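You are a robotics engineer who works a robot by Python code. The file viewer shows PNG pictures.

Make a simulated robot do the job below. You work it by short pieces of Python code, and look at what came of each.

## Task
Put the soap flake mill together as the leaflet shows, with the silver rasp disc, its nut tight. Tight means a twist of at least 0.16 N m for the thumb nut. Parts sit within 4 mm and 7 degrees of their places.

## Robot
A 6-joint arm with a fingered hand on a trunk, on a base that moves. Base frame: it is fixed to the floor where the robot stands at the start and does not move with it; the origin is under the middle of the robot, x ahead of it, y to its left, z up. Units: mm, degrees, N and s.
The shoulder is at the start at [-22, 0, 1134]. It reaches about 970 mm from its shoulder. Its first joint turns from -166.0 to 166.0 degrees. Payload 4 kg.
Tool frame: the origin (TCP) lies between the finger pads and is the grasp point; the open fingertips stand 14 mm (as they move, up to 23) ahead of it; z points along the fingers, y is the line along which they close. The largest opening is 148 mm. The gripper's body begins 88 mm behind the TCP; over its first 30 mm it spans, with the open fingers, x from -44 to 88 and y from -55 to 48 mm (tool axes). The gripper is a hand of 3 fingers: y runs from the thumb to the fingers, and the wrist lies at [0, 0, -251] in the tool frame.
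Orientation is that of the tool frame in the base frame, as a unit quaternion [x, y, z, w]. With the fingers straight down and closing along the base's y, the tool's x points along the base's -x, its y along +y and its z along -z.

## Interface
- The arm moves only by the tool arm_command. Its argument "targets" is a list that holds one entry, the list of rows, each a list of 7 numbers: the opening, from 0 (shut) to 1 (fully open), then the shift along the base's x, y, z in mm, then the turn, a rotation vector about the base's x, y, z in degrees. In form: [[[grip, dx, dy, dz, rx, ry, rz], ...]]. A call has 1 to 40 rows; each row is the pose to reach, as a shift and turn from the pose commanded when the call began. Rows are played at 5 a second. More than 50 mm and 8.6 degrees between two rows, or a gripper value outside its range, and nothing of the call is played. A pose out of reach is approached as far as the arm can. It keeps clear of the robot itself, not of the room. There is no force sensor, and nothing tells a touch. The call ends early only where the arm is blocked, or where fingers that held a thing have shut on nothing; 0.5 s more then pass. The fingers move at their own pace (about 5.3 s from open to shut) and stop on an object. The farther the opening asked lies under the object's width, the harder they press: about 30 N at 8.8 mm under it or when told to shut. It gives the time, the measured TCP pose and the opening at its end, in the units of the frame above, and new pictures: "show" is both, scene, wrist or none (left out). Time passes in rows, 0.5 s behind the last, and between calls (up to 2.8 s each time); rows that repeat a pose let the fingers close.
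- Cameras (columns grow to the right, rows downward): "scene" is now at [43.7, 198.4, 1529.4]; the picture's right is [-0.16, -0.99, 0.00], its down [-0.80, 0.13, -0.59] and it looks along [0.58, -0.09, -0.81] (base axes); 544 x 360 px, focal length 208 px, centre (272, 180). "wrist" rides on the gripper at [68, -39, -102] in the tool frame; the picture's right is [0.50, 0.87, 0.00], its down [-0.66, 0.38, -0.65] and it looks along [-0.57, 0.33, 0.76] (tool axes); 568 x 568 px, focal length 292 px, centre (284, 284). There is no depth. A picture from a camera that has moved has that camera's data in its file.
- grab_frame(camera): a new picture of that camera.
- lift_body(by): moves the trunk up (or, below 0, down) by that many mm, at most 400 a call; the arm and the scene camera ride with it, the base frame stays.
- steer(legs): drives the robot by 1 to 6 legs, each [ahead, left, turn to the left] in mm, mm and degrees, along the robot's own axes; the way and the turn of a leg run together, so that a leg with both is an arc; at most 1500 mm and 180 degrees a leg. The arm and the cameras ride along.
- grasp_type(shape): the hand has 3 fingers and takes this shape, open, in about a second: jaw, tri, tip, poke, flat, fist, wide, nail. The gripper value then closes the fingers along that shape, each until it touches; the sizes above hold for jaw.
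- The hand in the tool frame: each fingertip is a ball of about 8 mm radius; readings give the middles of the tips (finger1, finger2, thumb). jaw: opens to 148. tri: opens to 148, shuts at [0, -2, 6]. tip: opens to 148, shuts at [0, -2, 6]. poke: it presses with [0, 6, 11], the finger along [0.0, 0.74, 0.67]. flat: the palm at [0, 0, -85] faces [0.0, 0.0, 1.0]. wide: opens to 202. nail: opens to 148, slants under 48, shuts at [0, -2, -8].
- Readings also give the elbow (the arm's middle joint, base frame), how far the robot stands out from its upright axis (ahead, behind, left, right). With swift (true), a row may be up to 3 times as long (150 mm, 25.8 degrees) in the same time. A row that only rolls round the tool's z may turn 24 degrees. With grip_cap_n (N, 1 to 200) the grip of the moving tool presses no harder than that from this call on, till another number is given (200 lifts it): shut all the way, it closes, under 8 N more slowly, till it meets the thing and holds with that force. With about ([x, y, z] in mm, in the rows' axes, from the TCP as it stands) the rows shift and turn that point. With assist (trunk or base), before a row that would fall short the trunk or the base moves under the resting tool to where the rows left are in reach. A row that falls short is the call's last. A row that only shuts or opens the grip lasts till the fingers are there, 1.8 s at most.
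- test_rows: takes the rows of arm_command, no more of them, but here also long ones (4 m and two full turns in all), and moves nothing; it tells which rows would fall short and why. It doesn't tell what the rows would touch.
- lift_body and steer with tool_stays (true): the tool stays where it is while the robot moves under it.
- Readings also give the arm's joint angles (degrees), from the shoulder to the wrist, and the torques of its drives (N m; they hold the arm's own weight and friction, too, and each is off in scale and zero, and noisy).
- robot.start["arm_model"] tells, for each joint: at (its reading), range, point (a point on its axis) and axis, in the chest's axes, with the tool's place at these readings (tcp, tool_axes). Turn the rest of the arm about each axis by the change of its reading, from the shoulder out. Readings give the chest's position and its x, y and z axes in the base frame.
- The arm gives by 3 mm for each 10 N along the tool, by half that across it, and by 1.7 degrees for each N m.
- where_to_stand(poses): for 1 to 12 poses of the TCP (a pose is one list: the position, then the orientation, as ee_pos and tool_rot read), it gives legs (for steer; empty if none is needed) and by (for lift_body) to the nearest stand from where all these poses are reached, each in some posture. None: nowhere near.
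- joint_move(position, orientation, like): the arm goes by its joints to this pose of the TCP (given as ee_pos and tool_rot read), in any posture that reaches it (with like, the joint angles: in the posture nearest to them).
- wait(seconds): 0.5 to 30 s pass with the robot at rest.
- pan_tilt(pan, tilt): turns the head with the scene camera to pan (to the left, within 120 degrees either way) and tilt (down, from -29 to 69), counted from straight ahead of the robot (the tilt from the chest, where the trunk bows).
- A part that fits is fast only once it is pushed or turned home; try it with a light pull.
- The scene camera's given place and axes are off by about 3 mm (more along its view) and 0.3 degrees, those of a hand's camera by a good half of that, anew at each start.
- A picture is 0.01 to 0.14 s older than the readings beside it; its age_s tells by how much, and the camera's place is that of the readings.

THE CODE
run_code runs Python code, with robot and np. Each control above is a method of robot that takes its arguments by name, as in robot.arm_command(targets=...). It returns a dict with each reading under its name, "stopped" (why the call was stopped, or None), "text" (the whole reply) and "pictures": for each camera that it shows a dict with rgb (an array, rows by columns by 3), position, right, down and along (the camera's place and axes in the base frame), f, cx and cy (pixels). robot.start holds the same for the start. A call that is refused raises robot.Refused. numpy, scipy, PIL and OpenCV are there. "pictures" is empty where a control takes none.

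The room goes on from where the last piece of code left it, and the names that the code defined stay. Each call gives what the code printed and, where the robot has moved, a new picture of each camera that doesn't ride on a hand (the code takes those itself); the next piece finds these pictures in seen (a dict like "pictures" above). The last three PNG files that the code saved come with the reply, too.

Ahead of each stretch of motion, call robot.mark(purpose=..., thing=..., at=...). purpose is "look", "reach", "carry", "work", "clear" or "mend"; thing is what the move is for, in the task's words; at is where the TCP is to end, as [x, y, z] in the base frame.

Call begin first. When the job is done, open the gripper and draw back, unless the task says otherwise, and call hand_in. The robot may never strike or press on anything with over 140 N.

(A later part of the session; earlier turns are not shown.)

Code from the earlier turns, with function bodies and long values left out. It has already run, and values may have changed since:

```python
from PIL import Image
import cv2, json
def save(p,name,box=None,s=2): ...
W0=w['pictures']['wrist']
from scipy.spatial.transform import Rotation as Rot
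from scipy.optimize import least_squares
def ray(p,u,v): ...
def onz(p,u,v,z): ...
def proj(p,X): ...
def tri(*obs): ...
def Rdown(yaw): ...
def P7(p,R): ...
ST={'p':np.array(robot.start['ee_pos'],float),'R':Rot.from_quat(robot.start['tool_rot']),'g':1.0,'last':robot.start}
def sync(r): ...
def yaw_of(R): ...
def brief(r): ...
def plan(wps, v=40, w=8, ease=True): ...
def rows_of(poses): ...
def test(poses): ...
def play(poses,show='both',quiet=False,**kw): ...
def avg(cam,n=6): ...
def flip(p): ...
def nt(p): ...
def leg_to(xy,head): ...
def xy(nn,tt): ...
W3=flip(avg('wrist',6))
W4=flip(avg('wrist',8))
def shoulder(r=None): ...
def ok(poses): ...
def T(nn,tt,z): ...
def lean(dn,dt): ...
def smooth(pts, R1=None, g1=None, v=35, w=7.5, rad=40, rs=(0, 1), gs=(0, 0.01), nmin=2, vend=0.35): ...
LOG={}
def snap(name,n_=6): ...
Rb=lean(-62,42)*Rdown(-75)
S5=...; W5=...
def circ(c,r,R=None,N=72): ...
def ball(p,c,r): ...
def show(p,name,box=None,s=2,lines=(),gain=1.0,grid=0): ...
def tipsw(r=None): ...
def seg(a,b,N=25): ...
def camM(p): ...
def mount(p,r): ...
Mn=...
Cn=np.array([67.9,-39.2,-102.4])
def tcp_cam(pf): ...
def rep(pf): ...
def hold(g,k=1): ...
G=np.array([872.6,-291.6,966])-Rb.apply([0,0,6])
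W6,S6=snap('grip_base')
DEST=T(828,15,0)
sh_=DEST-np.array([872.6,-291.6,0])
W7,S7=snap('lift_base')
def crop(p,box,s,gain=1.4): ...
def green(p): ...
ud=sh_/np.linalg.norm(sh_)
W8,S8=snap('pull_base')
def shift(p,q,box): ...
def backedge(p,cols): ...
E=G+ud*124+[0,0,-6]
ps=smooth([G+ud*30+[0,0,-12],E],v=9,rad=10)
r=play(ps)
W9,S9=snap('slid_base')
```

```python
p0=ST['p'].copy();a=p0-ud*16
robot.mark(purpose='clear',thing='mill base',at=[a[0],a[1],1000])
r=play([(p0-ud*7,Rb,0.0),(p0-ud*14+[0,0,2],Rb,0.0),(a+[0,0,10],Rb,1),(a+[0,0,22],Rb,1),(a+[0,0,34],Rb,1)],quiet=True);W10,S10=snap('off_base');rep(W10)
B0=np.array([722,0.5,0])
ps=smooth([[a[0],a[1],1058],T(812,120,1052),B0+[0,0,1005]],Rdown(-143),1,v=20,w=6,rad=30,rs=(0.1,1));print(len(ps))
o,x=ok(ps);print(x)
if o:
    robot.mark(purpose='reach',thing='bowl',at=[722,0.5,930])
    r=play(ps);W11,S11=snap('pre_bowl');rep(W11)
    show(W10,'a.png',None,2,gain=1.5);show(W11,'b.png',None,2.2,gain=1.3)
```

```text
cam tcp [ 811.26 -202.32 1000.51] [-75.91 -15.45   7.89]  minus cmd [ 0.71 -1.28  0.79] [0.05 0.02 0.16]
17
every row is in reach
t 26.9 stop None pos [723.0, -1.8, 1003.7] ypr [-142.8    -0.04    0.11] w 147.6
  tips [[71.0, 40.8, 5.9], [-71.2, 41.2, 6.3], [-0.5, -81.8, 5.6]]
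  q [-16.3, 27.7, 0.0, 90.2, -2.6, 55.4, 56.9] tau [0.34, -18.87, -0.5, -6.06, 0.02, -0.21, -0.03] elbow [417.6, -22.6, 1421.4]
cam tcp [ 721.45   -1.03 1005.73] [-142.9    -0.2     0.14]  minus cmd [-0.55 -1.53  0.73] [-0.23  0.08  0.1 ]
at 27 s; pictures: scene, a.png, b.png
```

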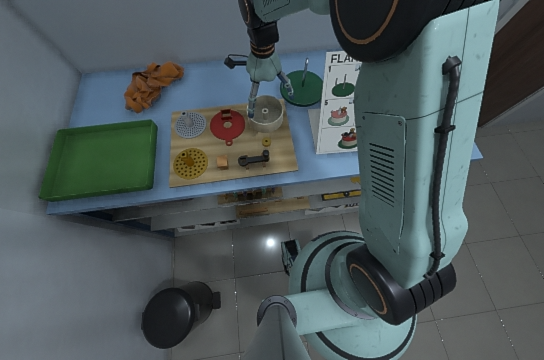

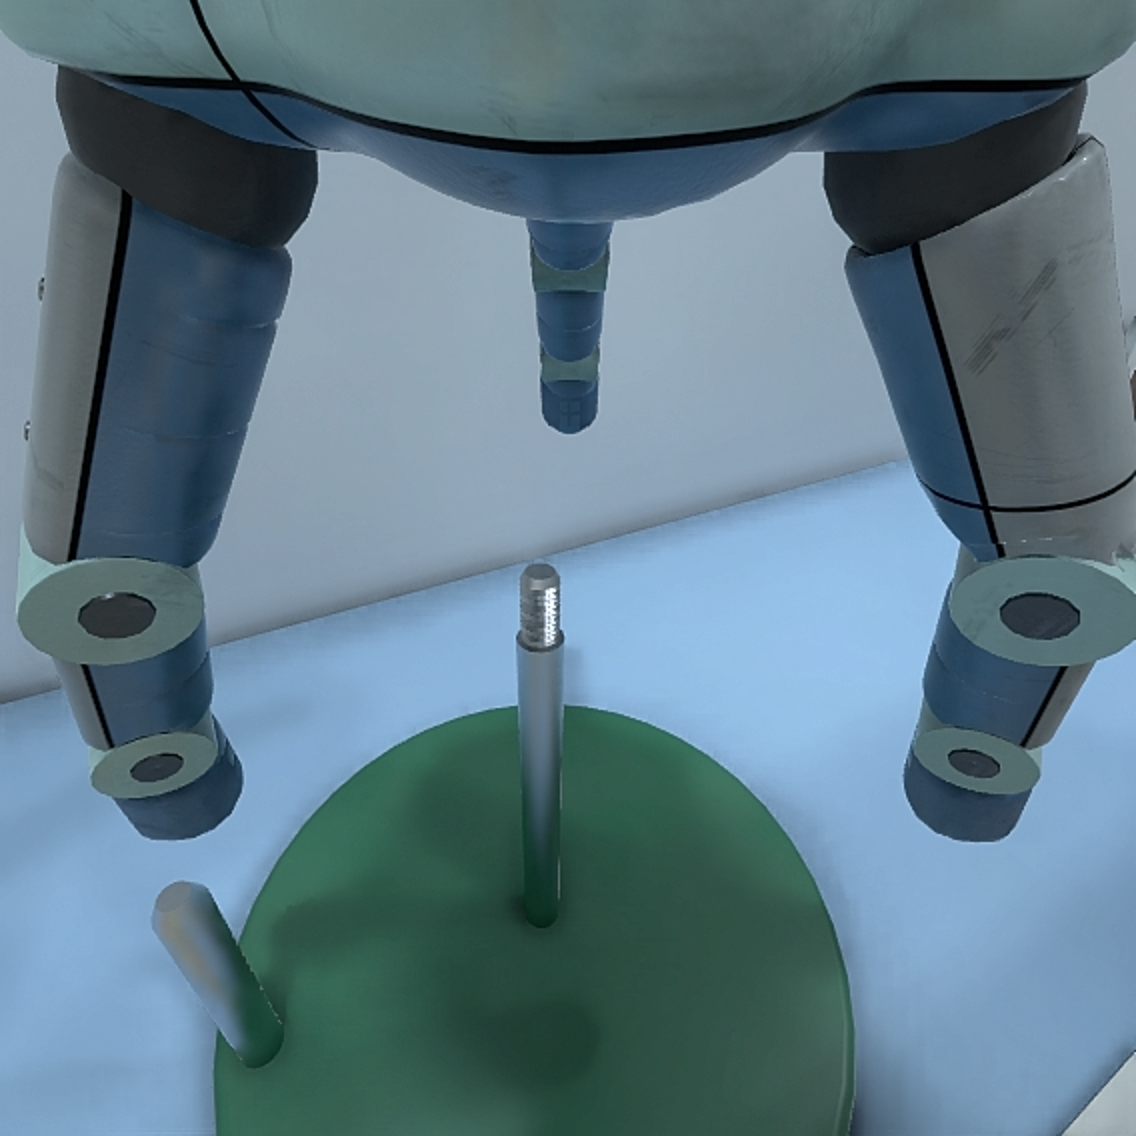

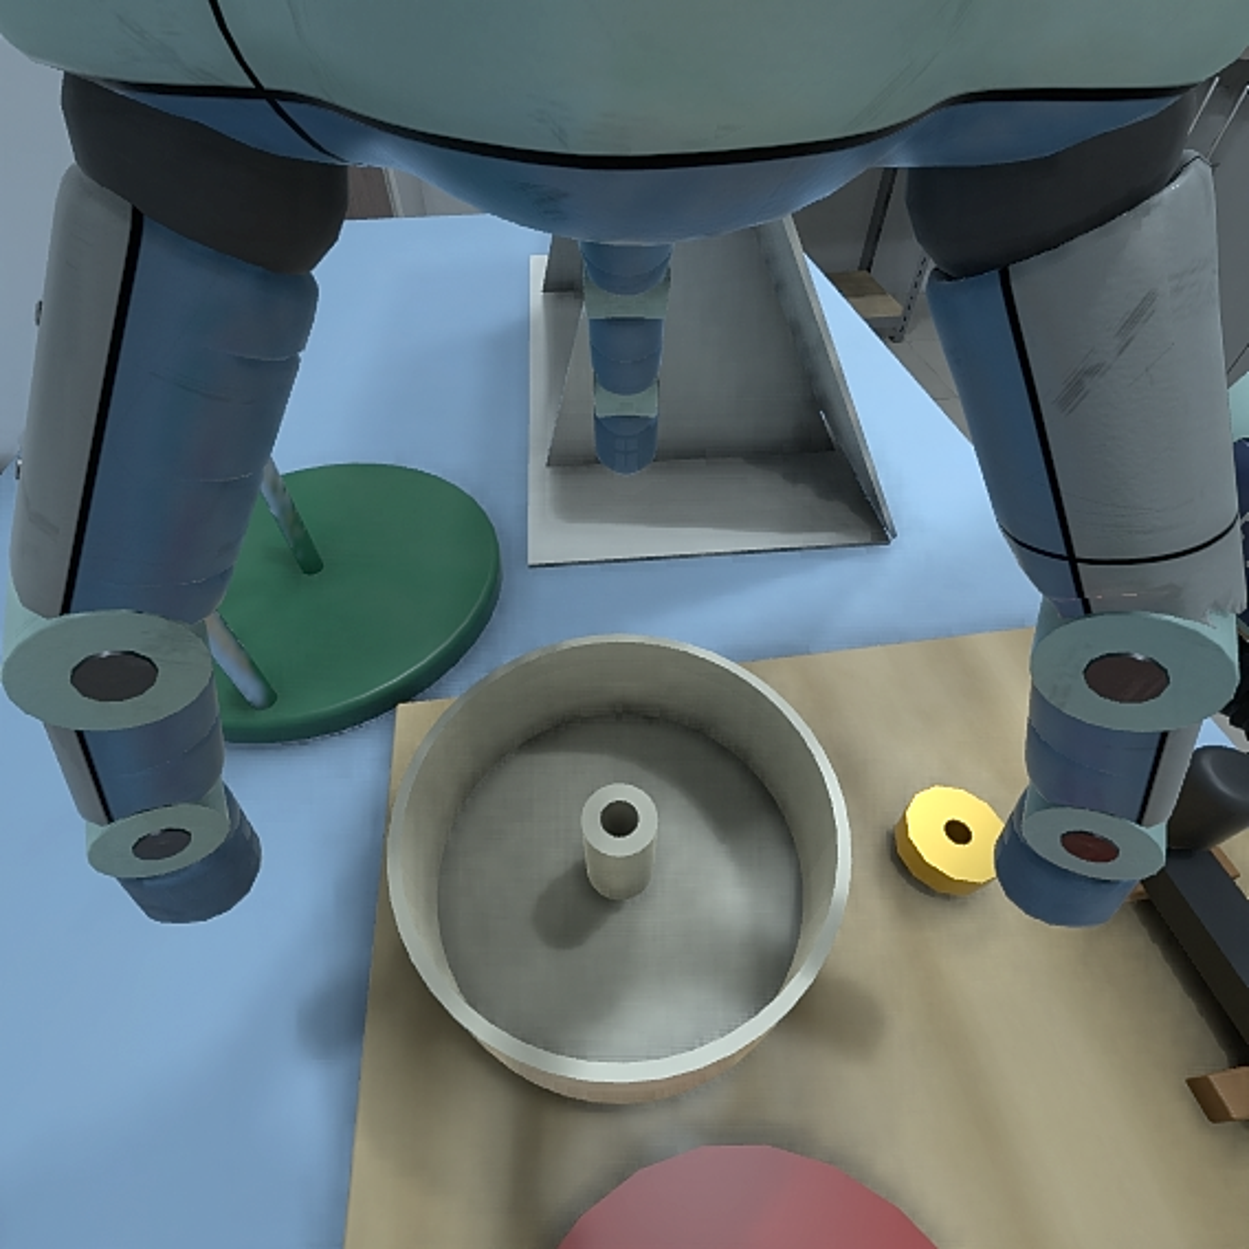

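```python
from scipy.ndimage import map_coordinates,gaussian_filter1d
def arc(c,r,a0=0,a1=360,N=60,R=None):
    a=np.radians(np.linspace(a0,a1,N));P=np.c_[r*np.cos(a),r*np.sin(a),0*a];return np.array(c,float)+(P if R is None else R.apply(P))
def sil(p,a,b,r,N=15):
    a=np.array(a,float);b=np.array(b,float);ax=(b-a)/np.linalg.norm(b-a);d=p['position']-a;d-=ax*(d@ax);D=np.linalg.norm(d);d/=D;s=np.cross(ax,d);c=r/D;k=np.sqrt(max(1-c*c,1e-6))
    return [seg(a+r*(c*d+sg*k*s),b+r*(c*d+sg*k*s),N) for sg in (1,-1)]
def moved(p,d,rv=(0,0,0)):
    q=dict(p);q['position']=p['position']+np.array(d);R=Rot.from_rotvec(rv,degrees=True)
    for k in('right','down','along'): q[k]=R.apply(p[k])
    return q
def normals(q):
    tg=np.gradient(q,axis=0);tg/=np.linalg.norm(tg,axis=1)[:,None]+1e-9;return np.c_[tg[:,1],-tg[:,0]]
def find_edges(p,L,k,thr=3):
    q=proj(p,L);nr=normals(q);s=np.arange(-k-1,k+1.01,0.25);P=q[:,None]+s[None,:,None]*nr[:,None]
    pr=np.stack([map_coordinates(p['rgb'][...,c].astype(float),[P[...,1]-.5,P[...,0]-.5],order=1,mode='nearest') for c in range(3)],-1)
    g=np.linalg.norm(gaussian_filter1d(pr,2,axis=1,order=1),axis=-1)*4
    i=g[:,4:-4].argmax(1)+4;j=np.arange(len(q));a,b,c=g[j,i-1],g[j,i],g[j,i+1]
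    H,Wd=p['rgb'].shape[:2]
    good=(b>thr)&(b>=a)&(b>=c)&(q[:,0]>3)&(q[:,0]<Wd-3)&(q[:,1]>3)&(q[:,1]<H-3);off=s[i]+0.25*np.clip(0.5*(a-c)/(a-2*b+c-1e-9),-1,1)
    return q+off[:,None]*nr,nr,good
def fit(model,x0,prior={},fixed={},ks=(5,3,2,1.5),pts=None,verbose=True):
    names=list(x0);x=np.array([x0[k] for k in names],float)
    class D(dict): __getattr__=dict.__getitem__
    mk=lambda x:D({**fixed,**dict(zip(names,x))})
    for k in ks:
        E=[find_edges(p,L,k) for p,L in model(mk(x))]
        def res(x):
            v=mk(x);o=[]
            for (p,L),(e,nr,g) in zip(model(v),E):
                d=((proj(p,L)-e)*nr).sum(1)[g]/0.4;o.append(0.6*np.sign(d)*np.sqrt(np.log1p(d*d)))
            o.append([(v[k]-m)/s for k,(m,s) in prior.items()])
            if pts: o+= [(proj(p,X)-np.array(uv))/sg for p,X,uv,sg in pts(v)]
            return np.concatenate(o)
        s=least_squares(res,x,diff_step=None);x=s.x
    sd=np.sqrt(np.diag(np.linalg.pinv(s.jac.T@s.jac)))
    if verbose: print(' '.join(f'{k}={a:.2f}({b:.2f})' for k,a,b in zip(names,x,sd)))
    return mk(x)
def curves(model,v,p): return [L for q,L in model(v) if q['rgb'] is p['rgb']],[q for q,L in model(v) if q['rgb'] is p['rgb']][0]
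def showfit(model,v,p,name,box=None,s=2.2,gain=1.2,extra=()):
    L,q=curves(model,v,p);show(q,name,box,s,L+list(extra),gain)
print(tri((W10,541/2,912/2),(W11,313/2.2,567/2.2)),tri((W10,261/2,1043/2),(W11,262/2.2,698/2.2)))
def cam(v,k,p): return moved(p,[v[k+'x'],v[k+'y'],v[k+'z']],[v[k+'a'],v[k+'b'],v[k+'c']])
def campar(*ks,sp=0.9,sr=0.13):
    x0={};pr={}
    for k in ks:
        for c in 'xyz': x0[k+c]=0;pr[k+c]=(0,3 if k[0]=='S' else sp)
        for c in 'abc': x0[k+c]=0;pr[k+c]=(0,0.3 if k[0]=='S' else sr)
    return x0,pr
def pinxy(v): return np.array([v.x+v.pr*np.cos(np.radians(v.pa)),v.y+v.pr*np.sin(np.radians(v.pa))])
def m1(v):
    A=cam(v,'A',W10);B=cam(v,'B',W11);S=cam(v,'S',S10);c=[v.x,v.y];q=list(pinxy(v))
    o=[(A,arc(c+[v.z-1],v.R,-135,45)),(B,arc(c+[v.z-1],v.R,200,280,30)),(S,arc(c+[v.z-1],v.R,20,55,8))]
    o+=[(A,L) for L in sil(A,c+[895],c+[990],v.rs,25)]+[(B,L) for L in sil(B,c+[895],c+[935],v.rs,10)]
    o+=[(A,L) for L in sil(A,q+[895],q+[942],v.rp,15)]+[(B,L) for L in sil(B,q+[895],q+[915],v.rp,8)]
    o+=[(B,arc([v.bx,v.by,v.bz],v.bR,110,380)),(B,arc([v.bx,v.by,v.bz],v.bR-v.bw)),(B,arc([v.bx,v.by,v.tz],v.th,N=20)),(B,arc([v.bx,v.by,v.tz],v.tR,170,325,N=20)),(B,arc([v.bx,v.by,v.b0],v.bR,45,90,N=10))]
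    return o
def p1(v):
    A=cam(v,'A',W10);S=cam(v,'S',S10)
    return [(A,[v.x,v.y,v.zt],(540/2,571/2),0.6),(A,list(pinxy(v))+[v.zp],(178/2,900/2),0.6),(S,[v.bx,v.by,v.tz],(230+280/8,10+807/8),0.3),(cam(v,'C',W0),[v.bx,v.by,v.tz],(150+296/4.5,240+572/4.5),0.3)]
x0,pr=campar('A','B','S','C')
x0.update(x=809.5,y=-193,z=891,R=88,rs=4.7,rp=5,pr=77,pa=67,zt=1011,zp=952,bx=723,by=-2,bz=945,bR=64,bw=4,tz=932,th=5.5,tR=12,b0=888)
V1=fit(m1,x0,pr,pts=p1,ks=(6,4,3,2,1.5))
showfit(m1,V1,W10,'a.png',(50,260,450,568),3);showfit(m1,V1,W11,'b.png',(80,190,420,520),3.6)
```

```text
(array([ 804.14, -188.23,  898.12]), [2.1, 2.1]) (array([ 829.52, -118.02,  898.21]), [1.8, 1.8])
Ax=-1.32(0.76) Ay=0.23(0.87) Az=-0.60(0.76) Aa=-0.03(0.09) Ab=0.10(0.09) Ac=-0.03(0.13) Bx=1.03(0.76) By=0.40(0.81) Bz=0.39(0.77) Ba=-0.06(0.11) Bb=-0.07(0.11) Bc=0.11(0.12) Sx=0.56(2.66) Sy=-0.92(2.46) Sz=0.76(2.79) Sa=-0.12(0.23) Sb=-0.12(0.19) Sc=-0.06(0.24) Cx=0.24(0.88) Cy=-0.55(0.80) Cz=0.15(0.87) Ca=-0.05(0.12) Cb=-0.05(0.11) Cc=-0.10(0.11) x=804.57(1.05) y=-188.94(1.48) z=896.36(2.27) R=86.05(1.13) rs=4.79(0.09) rp=2.16(0.09) pr=78.03(0.84) pa=65.41(0.43) zt=1016.10(1.00) zp=952.36(1.32) bx=724.07(0.74) by=-1.63(0.85) bz=940.35(1.41) bR=62.84(0.55) bw=3.57(0.10) tz=932.42(1.44) th=5.50(0.11) tR=11.01(0.18) b0=-153156696283160838144.00(0.00)
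at 27 s; pictures: a.png, b.png
```

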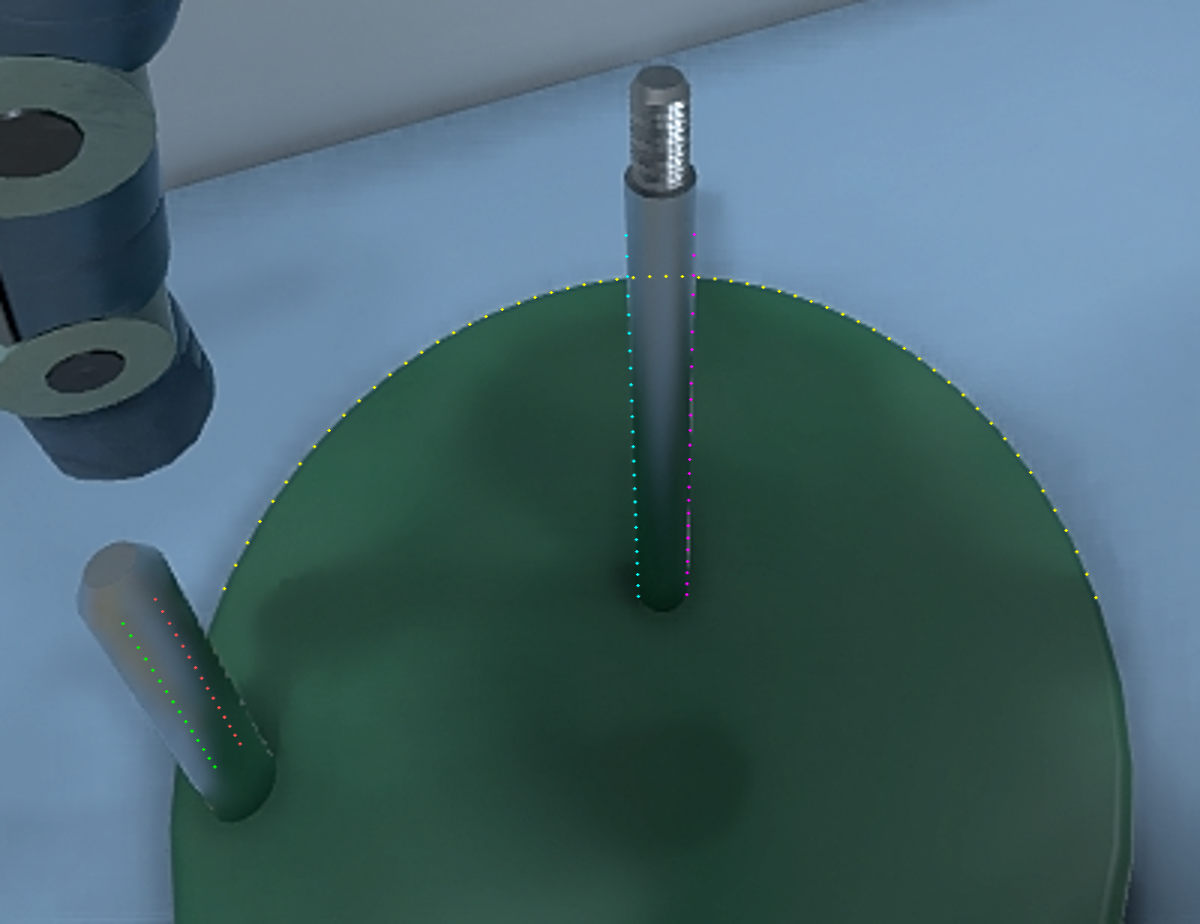

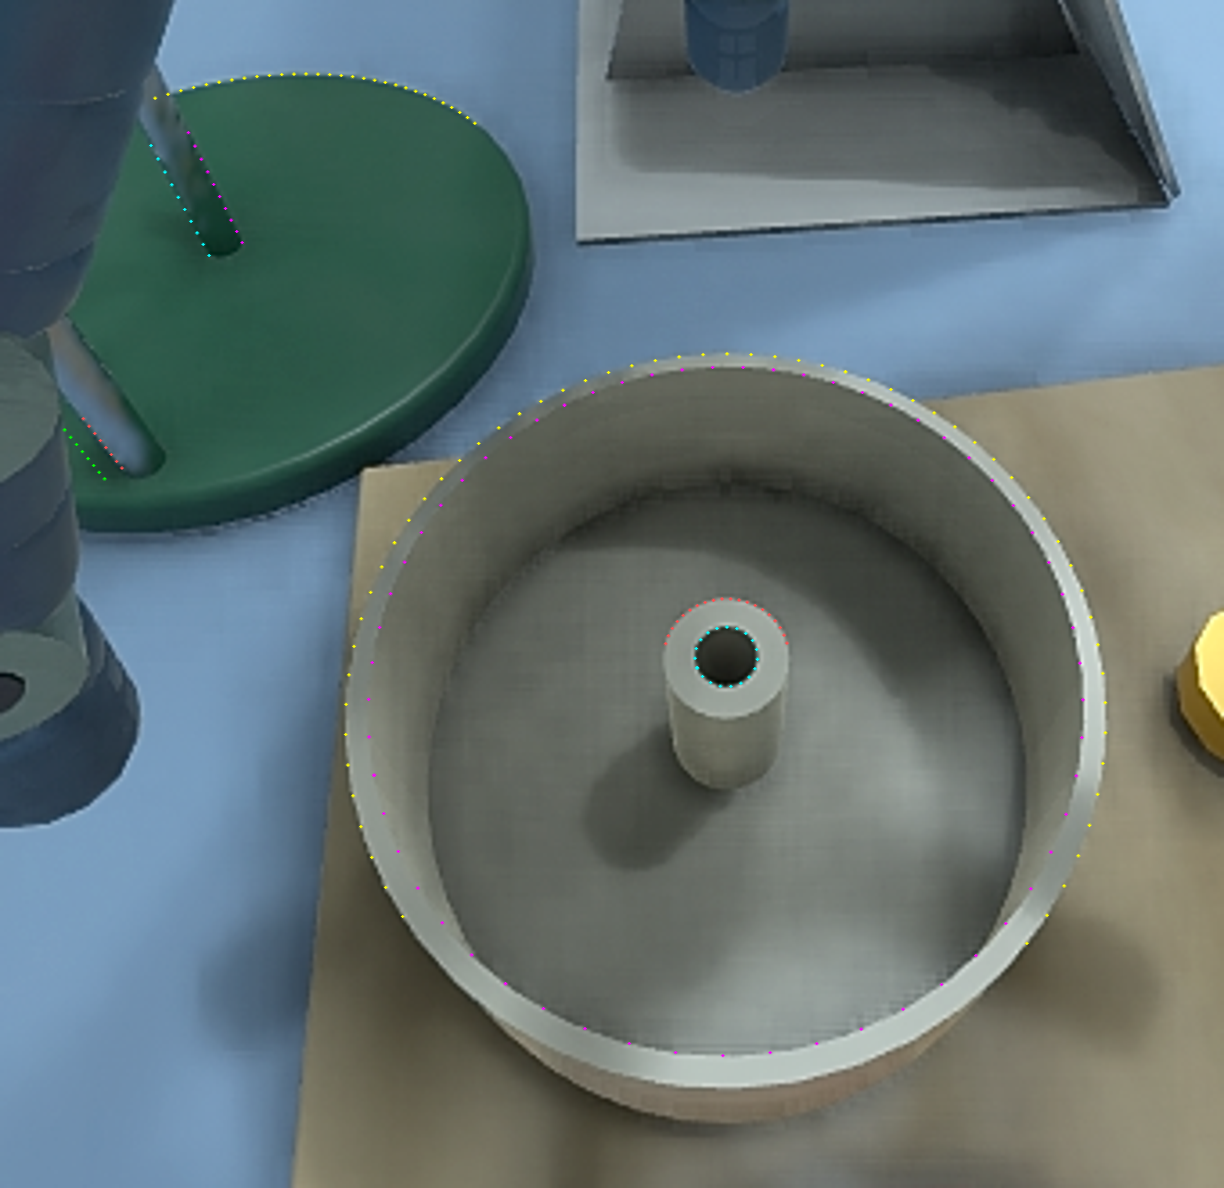

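```python
GB=np.array([723.3,-0.5,929])
robot.mark(purpose='reach',thing='bowl',at=GB.tolist())
ps=smooth([GB],None,142/148,v=20)+[(GB,ST['R'],112/148)]*2
r=play(ps,grip_cap_n=16);W12,S12=snap('grip_bowl');rep(W12)
def circum(r=None):
    P=np.array((r or ST['last'])['fingertips']);A=2*(P[1:,:2]-P[0,:2]);b=(P[1:,:2]**2).sum(1)-(P[0,:2]**2).sum();c=np.linalg.solve(A,b);return c,np.linalg.norm(P[0,:2]-c)
print(circum());show(W12,'a.png',None,2.2,gain=1.2)
```

```text
t 29.5 stop None pos [724.0, -1.2, 930.5] ypr [-142.8    -0.15    0.07] w 126.0
  tips [[58.7, 33.7, 7.1], [-57.5, 32.2, 8.5], [-1.0, -67.8, 6.2]]
  q [-15.9, 34.3, 0.0, 92.5, -2.8, 46.5, 57.0] tau [-0.07, -19.64, -0.45, -5.2, -0.15, -0.07, 0.0] elbow [447.5, -17.8, 1395.2]
cam tcp [722.67  -3.23 929.82] [-142.82   -0.22    0.09]  minus cmd [-0.63 -2.73  0.82] [-0.2   0.12  0.18]
(array([ 1.03, -0.69]), np.float64(67.14142134275339))
at 30 s; pictures: scene, a.png
```

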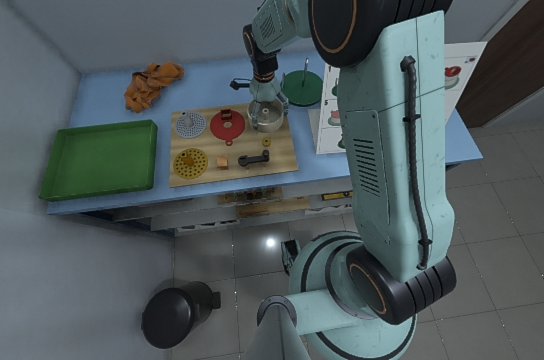

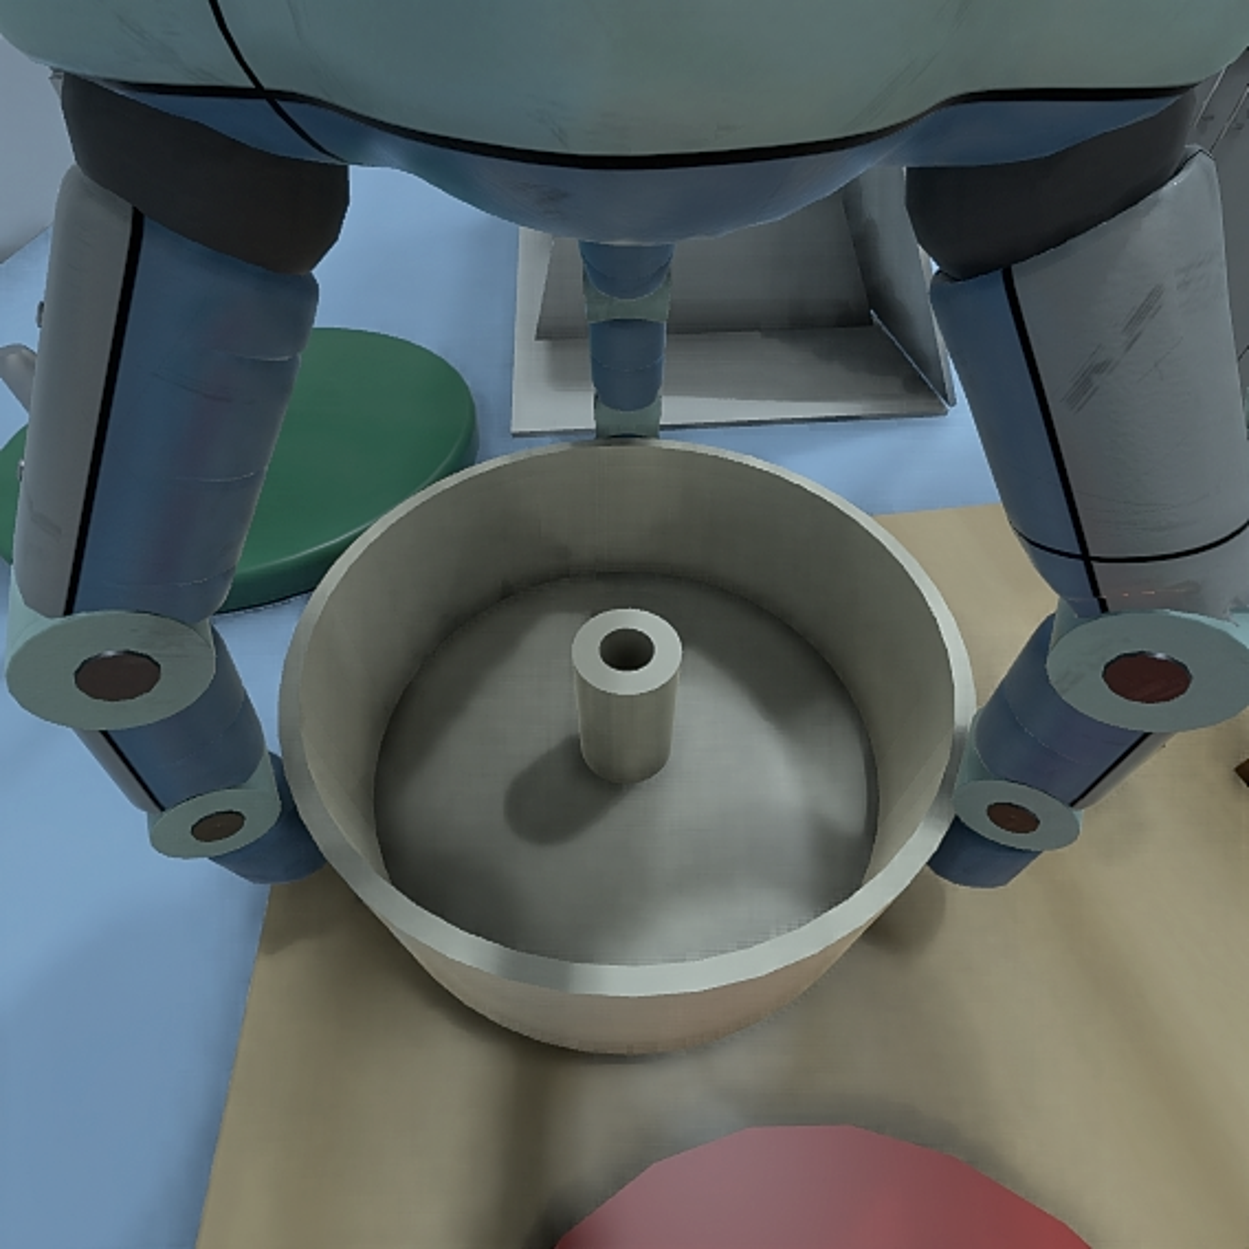

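```python
def mnt(p,v,flipped=True):
    # mount correction, given in tool axes
    sg=-1 if flipped else 1
    R=Rot.from_matrix(np.c_[sg*p['right'],sg*p['down'],p['along']]@Mn.T)
    return moved(p,R.apply([v['mx'],v['my'],v['mz']]),R.apply([v['ma'],v['mb'],v['mc']]))
def fused(name,wc=0.0,off=(0,-1.2,0.7)):
    # mean of the two noisy pose readings (and, in free air, the commanded pose)
    L=LOG[name];p=L['W'];pc,Rc=tcp_cam(p);pe=np.array(L['r']['ee_pos']);Re=Rot.from_quat(L['r']['tool_rot'])
    P=(pc+pe+wc*(L['p']+off))/(2+wc);rv=((Re*Rc.inv()).as_rotvec(degrees=True)+wc*(L['R']*Rc.inv()).as_rotvec(degrees=True))/(2+wc)
    R=Rot.from_rotvec(rv,degrees=True)*Rc
    return moved(p,P+R.apply(Cn)-p['position'],rv)
F5,F6,F10,F11,F12=fused('pre_base',1),fused('grip_base'),fused('off_base',1),fused('pre_bowl',1),fused('grip_bowl',1)
def cams(v):
    return {k:mnt(cam(v,k,p),v,k!='C') for k,p in dict(A=F10,B=F11,C=W0,D=F12,E=F5,F=F6,G=W3,H=W4).items()}
def m2(v):
    K=cams(v);A,B,C,D,E,F=[K[k] for k in 'ABCDEF'];c=[v.x,v.y];c0=[v.x0,v.y0]
    o=[(A,arc(c+[v.z-1],v.R,-135,45)),(B,arc(c+[v.z-1],v.R,195,280,30)),(D,arc(c+[v.z-1],v.R,200,255,20))]
    o+=[(E,arc(c0+[v.z-1],v.R,-135,45)),(F,arc(c0+[v.z-1],v.R,-135,-70,25)),(F,arc(c0+[v.z-1],v.R,-5,45,25)),(K['G'],arc(c0+[v.z-1],v.R,-80,50,25)),(K['H'],arc(c0+[v.z-1],v.R,-90,50,25))]
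    o+=[(A,L) for L in sil(A,c+[900],c+[992],v.rs,25)]+[(B,L) for L in sil(B,c+[897],c+[935],v.rs,10)]+[(E,L) for L in sil(E,c0+[900],c0+[990],v.rs,20)]
    o+=[(F,L) for L in sil(F,c0+[900],c0+[950],v.rs,12)+sil(F,c0+[980],c0+[995],v.rs,8)]
    b=[v.bx,v.by];b2=[v.bx+v.dx,v.by+v.dy]
    for P,bb in((B,b),(D,b2)):
        o+=[(P,arc(bb+[v.bz],v.bR,110,380)),(P,arc(bb+[v.bz],v.bR-v.bw)),(P,arc(bb+[v.tz],v.th,N=20)),(P,arc(bb+[v.tz],v.tR,170,325,N=20))]
    o+=[(D,arc(b2+[v.b0],v.bR,35,100,N=15)),(C,arc(b+[v.bz],v.bR,-50,60,N=15)),(C,arc(b+[v.b0],v.bR,150,240,N=15))]
    return o
def p2(v):
    K=cams(v);A,B,C,D,E,F=[K[k] for k in 'ABCDEF'];S=cam(v,'S',S10);q=list(pinxy(v));w0=lambda a,b:(150+a/4.5,240+b/4.5);s9=lambda a,b:(230+a/8,10+b/8)
    f1=[v.f1x,v.f1y,v.fz];f2=[v.f2x,v.f2y,v.fz];bc=[v.cx,v.cy,v.b0];nu=[v.nx,v.ny,v.nz]
    return [(A,[v.x,v.y,v.zt],(50+660/3,260+77/3),0.4),(E,[v.x0,v.y0,v.zt],(140+563/3.6,200+540/3.6),0.5),(F,[v.x0,v.y0,v.zt],(120+517/3.2,180+67/3.2),0.6),
     (A,q+[v.zp],(50+110/3,260+568/3),0.5),(D,q+[v.zp],(12/2.2,350/2.2),1.5),(A,q+[v.z],(50+243/3,260+785/3),1.5),(B,q+[v.z],(80+141/3.6,190+462/3.6),1),
     (A,[v.x,v.y,v.z],(50+663/3,260+590/3),0.7),(B,[v.x,v.y,v.z],(80+226/3.6,190+246/3.6),0.7),
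     (S,[v.bx,v.by,v.tz],s9(280,807),0.3),(C,[v.bx,v.by,v.tz],w0(296,572),0.3),
     (B,f1,(240.3,256.7),.5),(D,f1,(512/2.2,431/2.2),.7),(B,f2,(404.4,246.1),.7),(D,f2,(947/2.2,409/2.2),1),(S,f1,s9(623,795),.4),
     (B,bc,(180.8,320),.6),(C,bc,w0(53,488),.6),(S,bc,s9(430,716),.4),(B,nu,(958/2.2,832/2.2),.5),(C,nu,w0(495,417),.4)]
x0,pr=campar('A','B','D','E','F',sp=0.5,sr=0.08);a,b=campar('C','G','H','S',sp=1.0);x0.update(a);pr.update(b)
x0.update(mx=0,my=0,mz=0,ma=0,mb=0,mc=0,x=805.5,y=-190,x0=872,y0=-291.5,z=894,R=87,rs=4.9,pr=77,pa=67,zt=1014,zp=952,bx=724,by=-1.6,dx=0,dy=0,bz=940.3,bR=62.8,bw=3.6,tz=932.4,th=5.5,tR=11,b0=888,
  f1x=704,f1y=-165,f2x=521,f2y=-106,fz=884,cx=775,cy=-95,nx=623,ny=37,nz=905)
pr.update({k:(0,1.5) for k in('mx','my','mz')});pr.update({k:(0,0.15) for k in('ma','mb','mc')});pr.update(dx=(0,.7),dy=(0,.7),b0=(888,5))
V2=fit(m2,x0,pr,pts=p2,ks=(4,3,2,1.5))
showfit(m2,V2,W12,'a.png',None,2.2);showfit(m2,V2,W10,'b.png',(50,260,450,568),3)
print(np.array([proj(p,X)-np.array(uv) for p,X,uv,s in p2(V2)]).T)
```

```text
Ax=-0.16(0.47) Ay=0.09(0.48) Az=-0.07(0.34) Aa=-0.00(0.06) Ab=0.04(0.06) Ac=-0.01(0.08) Bx=-0.14(0.42) By=-0.33(0.42) Bz=-0.02(0.38) Ba=-0.08(0.06) Bb=0.01(0.07) Bc=0.01(0.07) Dx=0.28(0.41) Dy=0.33(0.42) Dz=0.01(0.38) Da=0.03(0.06) Db=0.01(0.06) Dc=0.00(0.07) Ex=0.07(0.41) Ey=0.12(0.41) Ez=-0.07(0.41) Ea=0.02(0.06) Eb=-0.00(0.06) Ec=0.01(0.08) Fx=-0.14(0.41) Fy=-0.24(0.41) Fz=-0.16(0.33) Fa=0.02(0.06) Fb=0.01(0.06) Fc=-0.01(0.08) Cx=-0.02(0.96) Cy=-0.28(0.93) Cz=0.67(0.89) Ca=-0.01(0.12) Cb=-0.15(0.10) Cc=-0.02(0.12) Gx=0.31(0.94) Gy=0.34(0.89) Gz=0.35(0.92) Ga=0.05(0.11) Gb=-0.09(0.08) Gc=0.05(0.12) Hx=-0.01(0.94) Hy=0.12(0.88) Hz=-0.05(0.92) Ha=0.02(0.11) Hb=0.01(0.08) Hc=0.01(0.12) Sx=0.95(2.63) Sy=-0.54(2.44) Sz=0.35(2.74) Sa=-0.01(0.21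) Sb=-0.22(0.19) Sc=0.03(0.24) mx=2.70(0.71) my=-1.19(0.71) mz=0.07(1.33) ma=-0.07(0.05) mb=-0.17(0.06) mc=-0.06(0.09) x=804.90(0.68) y=-187.64(0.90) x0=869.39(0.77) y0=-288.62(0.89) z=895.33(1.65) R=86.64(0.41) rs=4.88(0.05) pr=75.74(0.44) pa=70.45(0.34) zt=1015.36(1.42) zp=961.31(1.57) bx=724.73(0.74) by=0.21(0.62) dx=-0.69(0.36) dy=-0.53(0.43) bz=940.71(1.53) bR=62.36(0.28) bw=3.49(0.06) tz=932.86(1.55) th=5.47(0.07) tR=10.90(0.10) b0=893.23(1.63) f1x=707.31(0.85) f1y=-162.38(1.76) f2x=528.73(2.00) f2y=-106.00(1.69) fz=884.06(2.06) cx=781.10(0.89) cy=-95.51(0.88) nx=623.83(0.89) ny=36.53(0.73) nz=910.60(1.67)
[[-0.17  0.19 -0.21 -0.    0.02  0.17  0.38 -0.07 -0.54  0.22  0.14 -0.03 -0.13  0.07 -0.13 -0.19  0.36 -0.17 -0.23  0.03 -0.06]
 [ 0.07 -0.07 -0.07 -0.11  0.78  0.66  0.15 -0.28  0.06  0.07 -0.28 -0.12 -0.05 -0.03  0.08  0.32 -0.11  0.53 -0.53  0.02 -0.01]]
at 30 s; pictures: a.png, b.png
```

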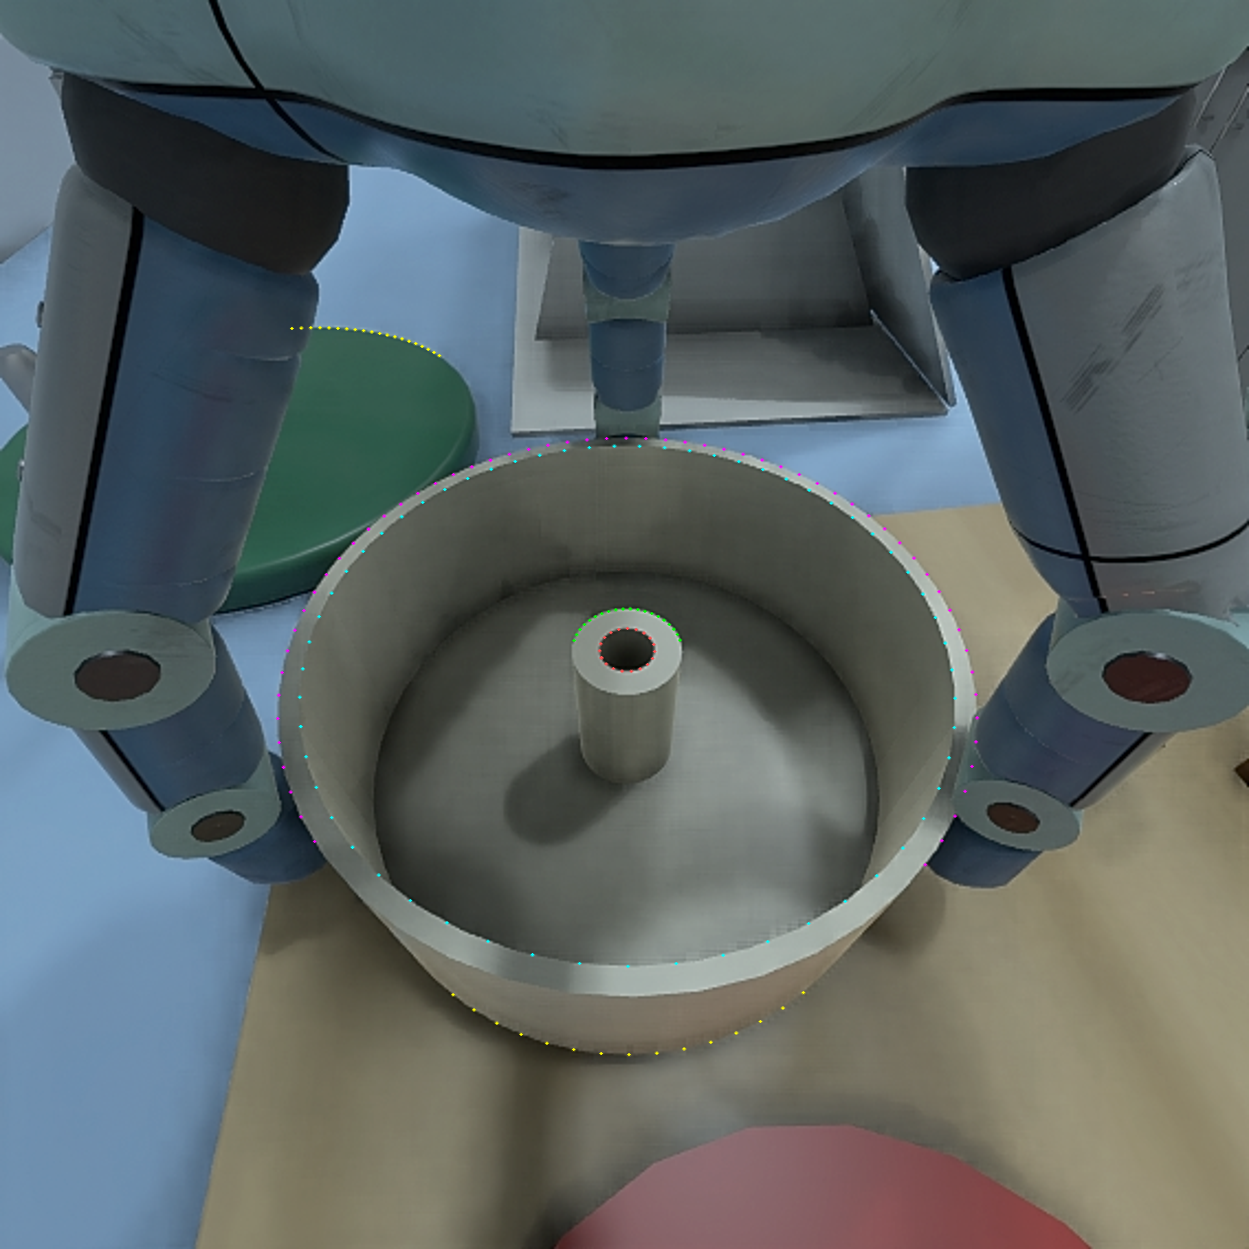

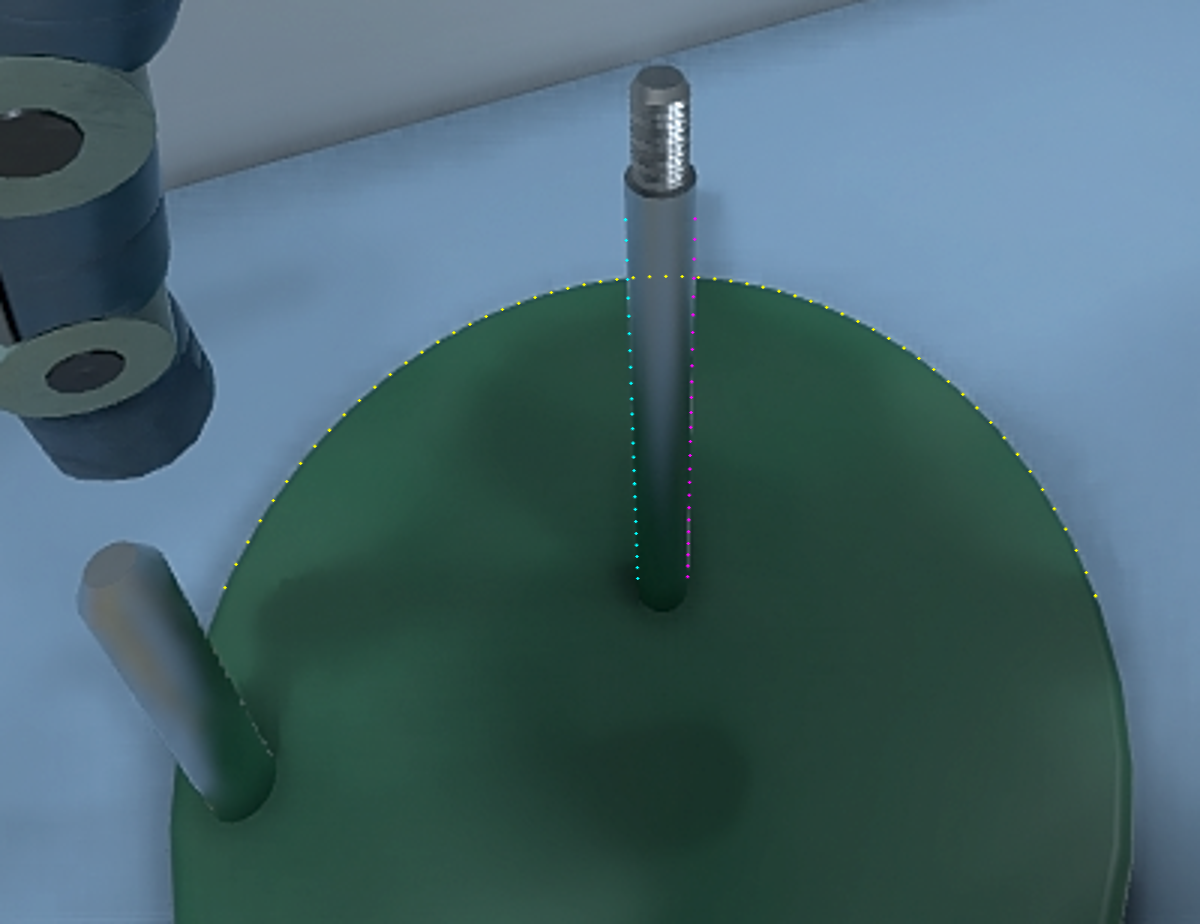

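```python
MV={k:V2[k] for k in('mx','my','mz','ma','mb','mc')}
def WC(name,wc=1): return mnt(fused(name,wc),MV)
def tcp_of(name,wc=1): return tcp_cam(fused(name,wc))
H=np.array([804.2,-187.8,1059])
ps=smooth([GB+[0,0,75],T(800,130,1068),H],v=26,rad=45);print(len(ps))
o,x=ok(ps);print(x)
robot.mark(purpose='carry',thing='bowl, onto the spindle',at=[804.2,-187.8,931])
r=play(ps);W13,S13=snap('hover_bowl');rep(W13);print(circum())
P=WC('hover_bowl');q=list(pinxy(V2))
show(P,'a.png',None,2.2,[arc([V2.x,V2.y,V2.z-1],V2.R),arc(q+[V2.zp],3.3,N=14)],gain=1.3);show(S13,'b.png',(260,0,350,120),9)
```

```text
14
every row is in reach
t 32.7 stop None pos [804.0, -188.0, 1058.5] ypr [-142.8    0.     0. ] w 125.3
  tips [[59.1, 32.9, 6.8], [-57.5, 32.2, 8.5], [0.0, -69.6, 6.9]]
  q [1.3, 41.7, 0.0, 54.7, 0.0, 76.6, 37.9] tau [0.39, -24.87, -0.33, -7.25, -0.12, -0.16, 0.03] elbow [467.3, -102.4, 1354.1]
cam tcp [ 802.53 -189.66 1059.31] [-142.91   -0.15    0.06]  minus cmd [-1.67 -1.86  0.31] [-0.14  0.08  0.09]
(array([ 1.01, -1.89]), np.float64(67.71509190919745))
at 33 s; pictures: scene, a.png, b.png
```

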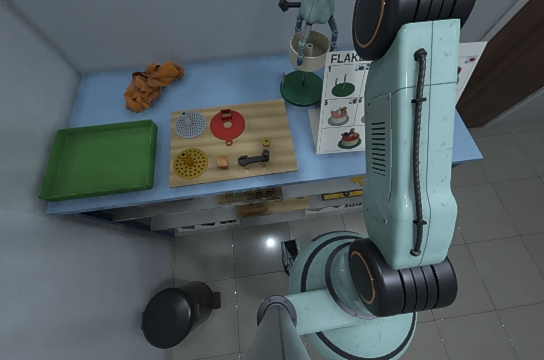

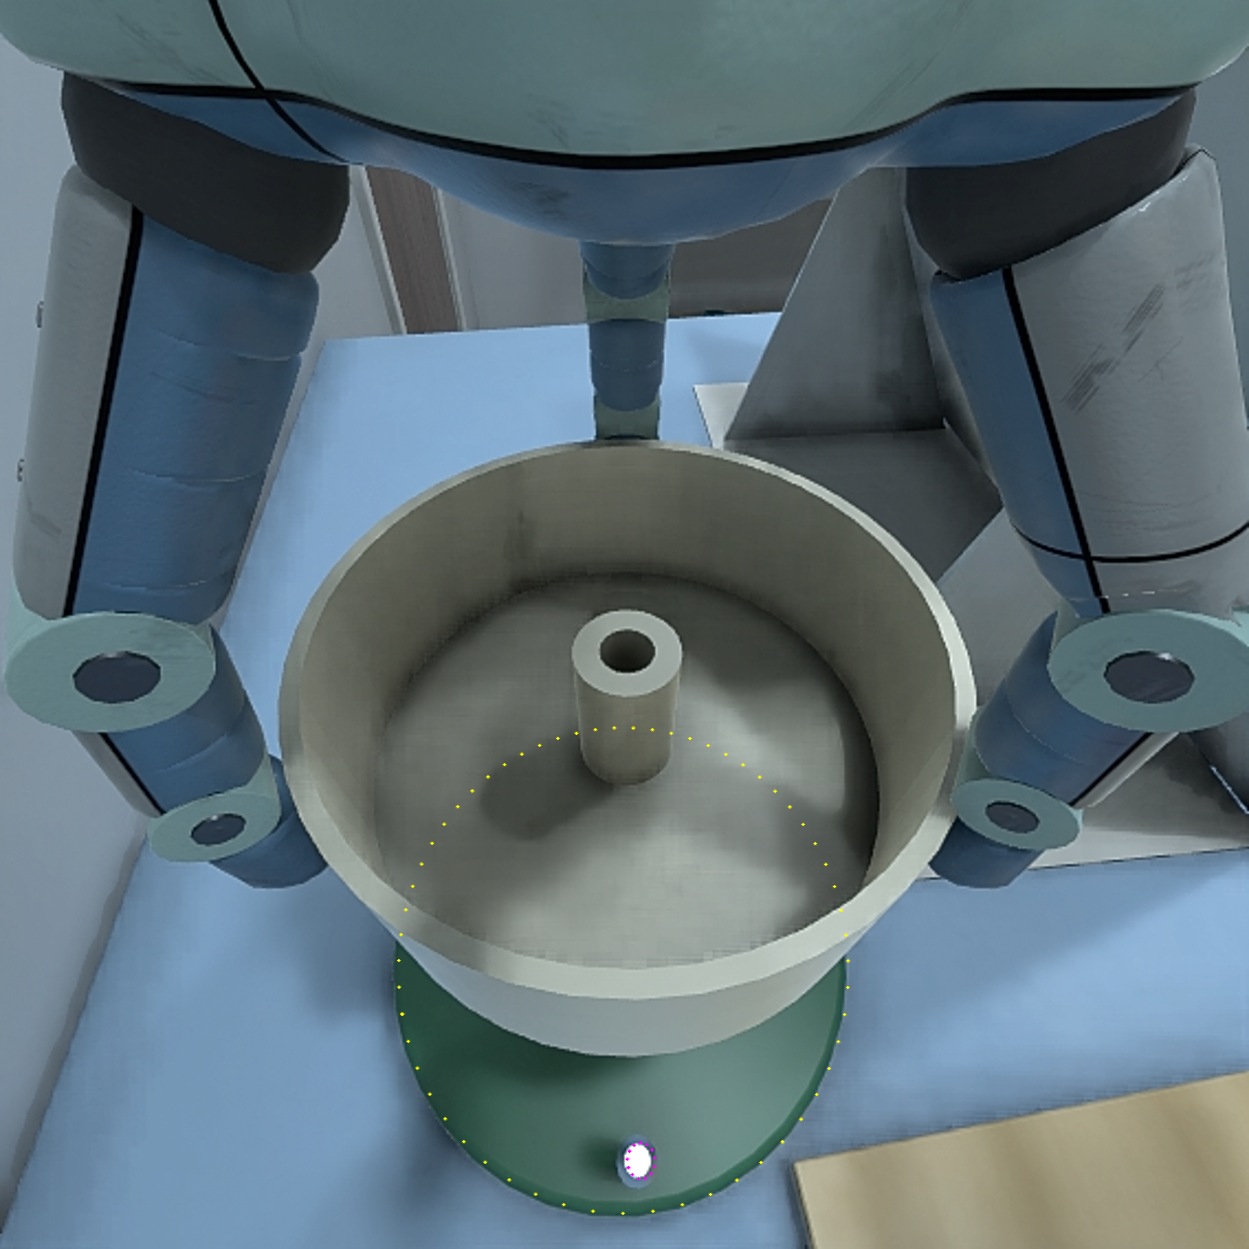

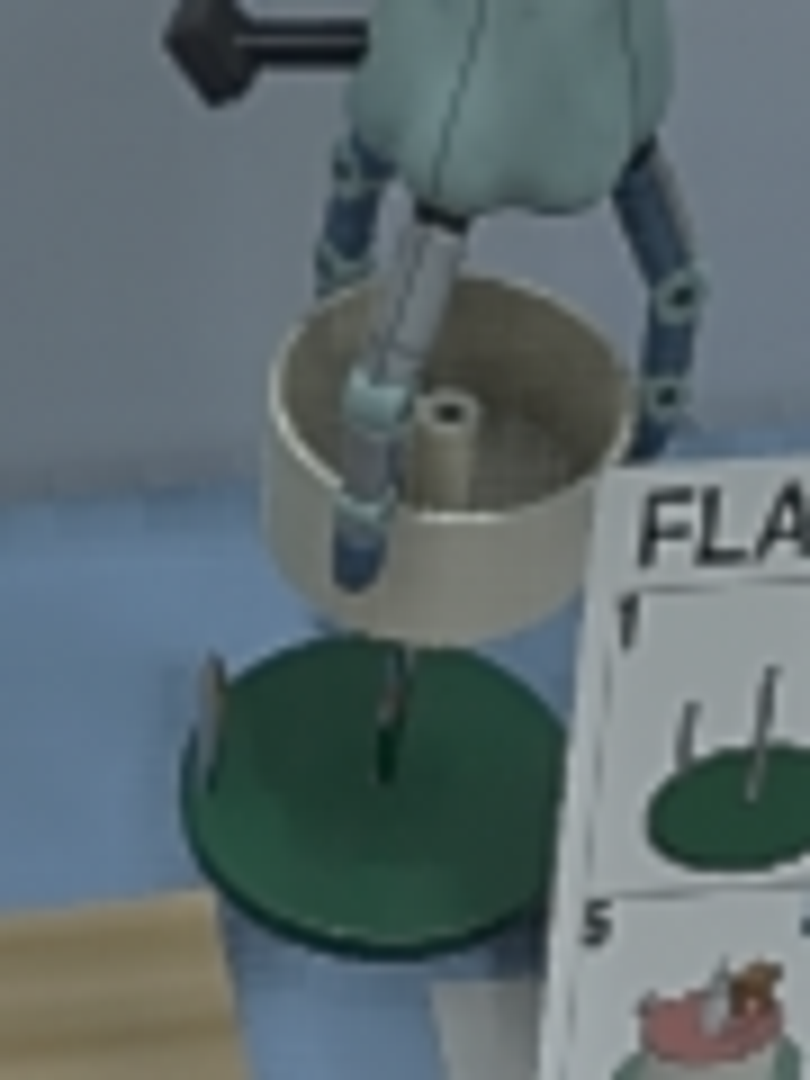

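```python
def tilt(v,k=''): return Rot.from_rotvec([v[k+'rx'],v[k+'ry'],0],degrees=True)
def bowl_curves(P,c,R,ca=67):
    z=R.apply([0,0,1]);c=np.array(c);h=V2.bz-V2.b0;ht=V2.tz-V2.b0
    return [(P,arc(c+z*h,V2.bR,ca+43,ca+313,R=R)),(P,arc(c+z*h,V2.bR-V2.bw,R=R)),(P,arc(c+z*ht,V2.th,N=20,R=R)),(P,arc(c,V2.bR,ca-32,ca+33,N=15,R=R))]
def m3(v): return bowl_curves(P,[v.bx,v.by,v.bz],tilt(v))+[(P,arc([v.x,v.y,V2.z-3],v.R,-10,145,50))]
def p3(v): return [(P,list(pinxy(v))+[V2.zp],(637.5/2.2,1160.5/2.2),0.4)]
v=fit(m3,dict(bx=805,by=-187.6,bz=1023,rx=0,ry=0,x=805,y=-187.6,R=87.2),fixed=dict(pr=V2.pr,pa=V2.pa),prior=dict(R=(87.2,0.5)),pts=p3)
showfit(m3,v,W13,'a.png',(170,400,400,568),5.5,extra=[arc(list(pinxy(v))+[V2.zp],3.3,N=14)])
```

```text
bx=804.08(0.05) by=-187.21(0.06) bz=1022.25(0.06) rx=0.07(0.08) ry=0.00(0.09) x=805.92(0.11) y=-188.04(0.14) R=87.53(0.13)
at 33 s; pictures: a.png
```

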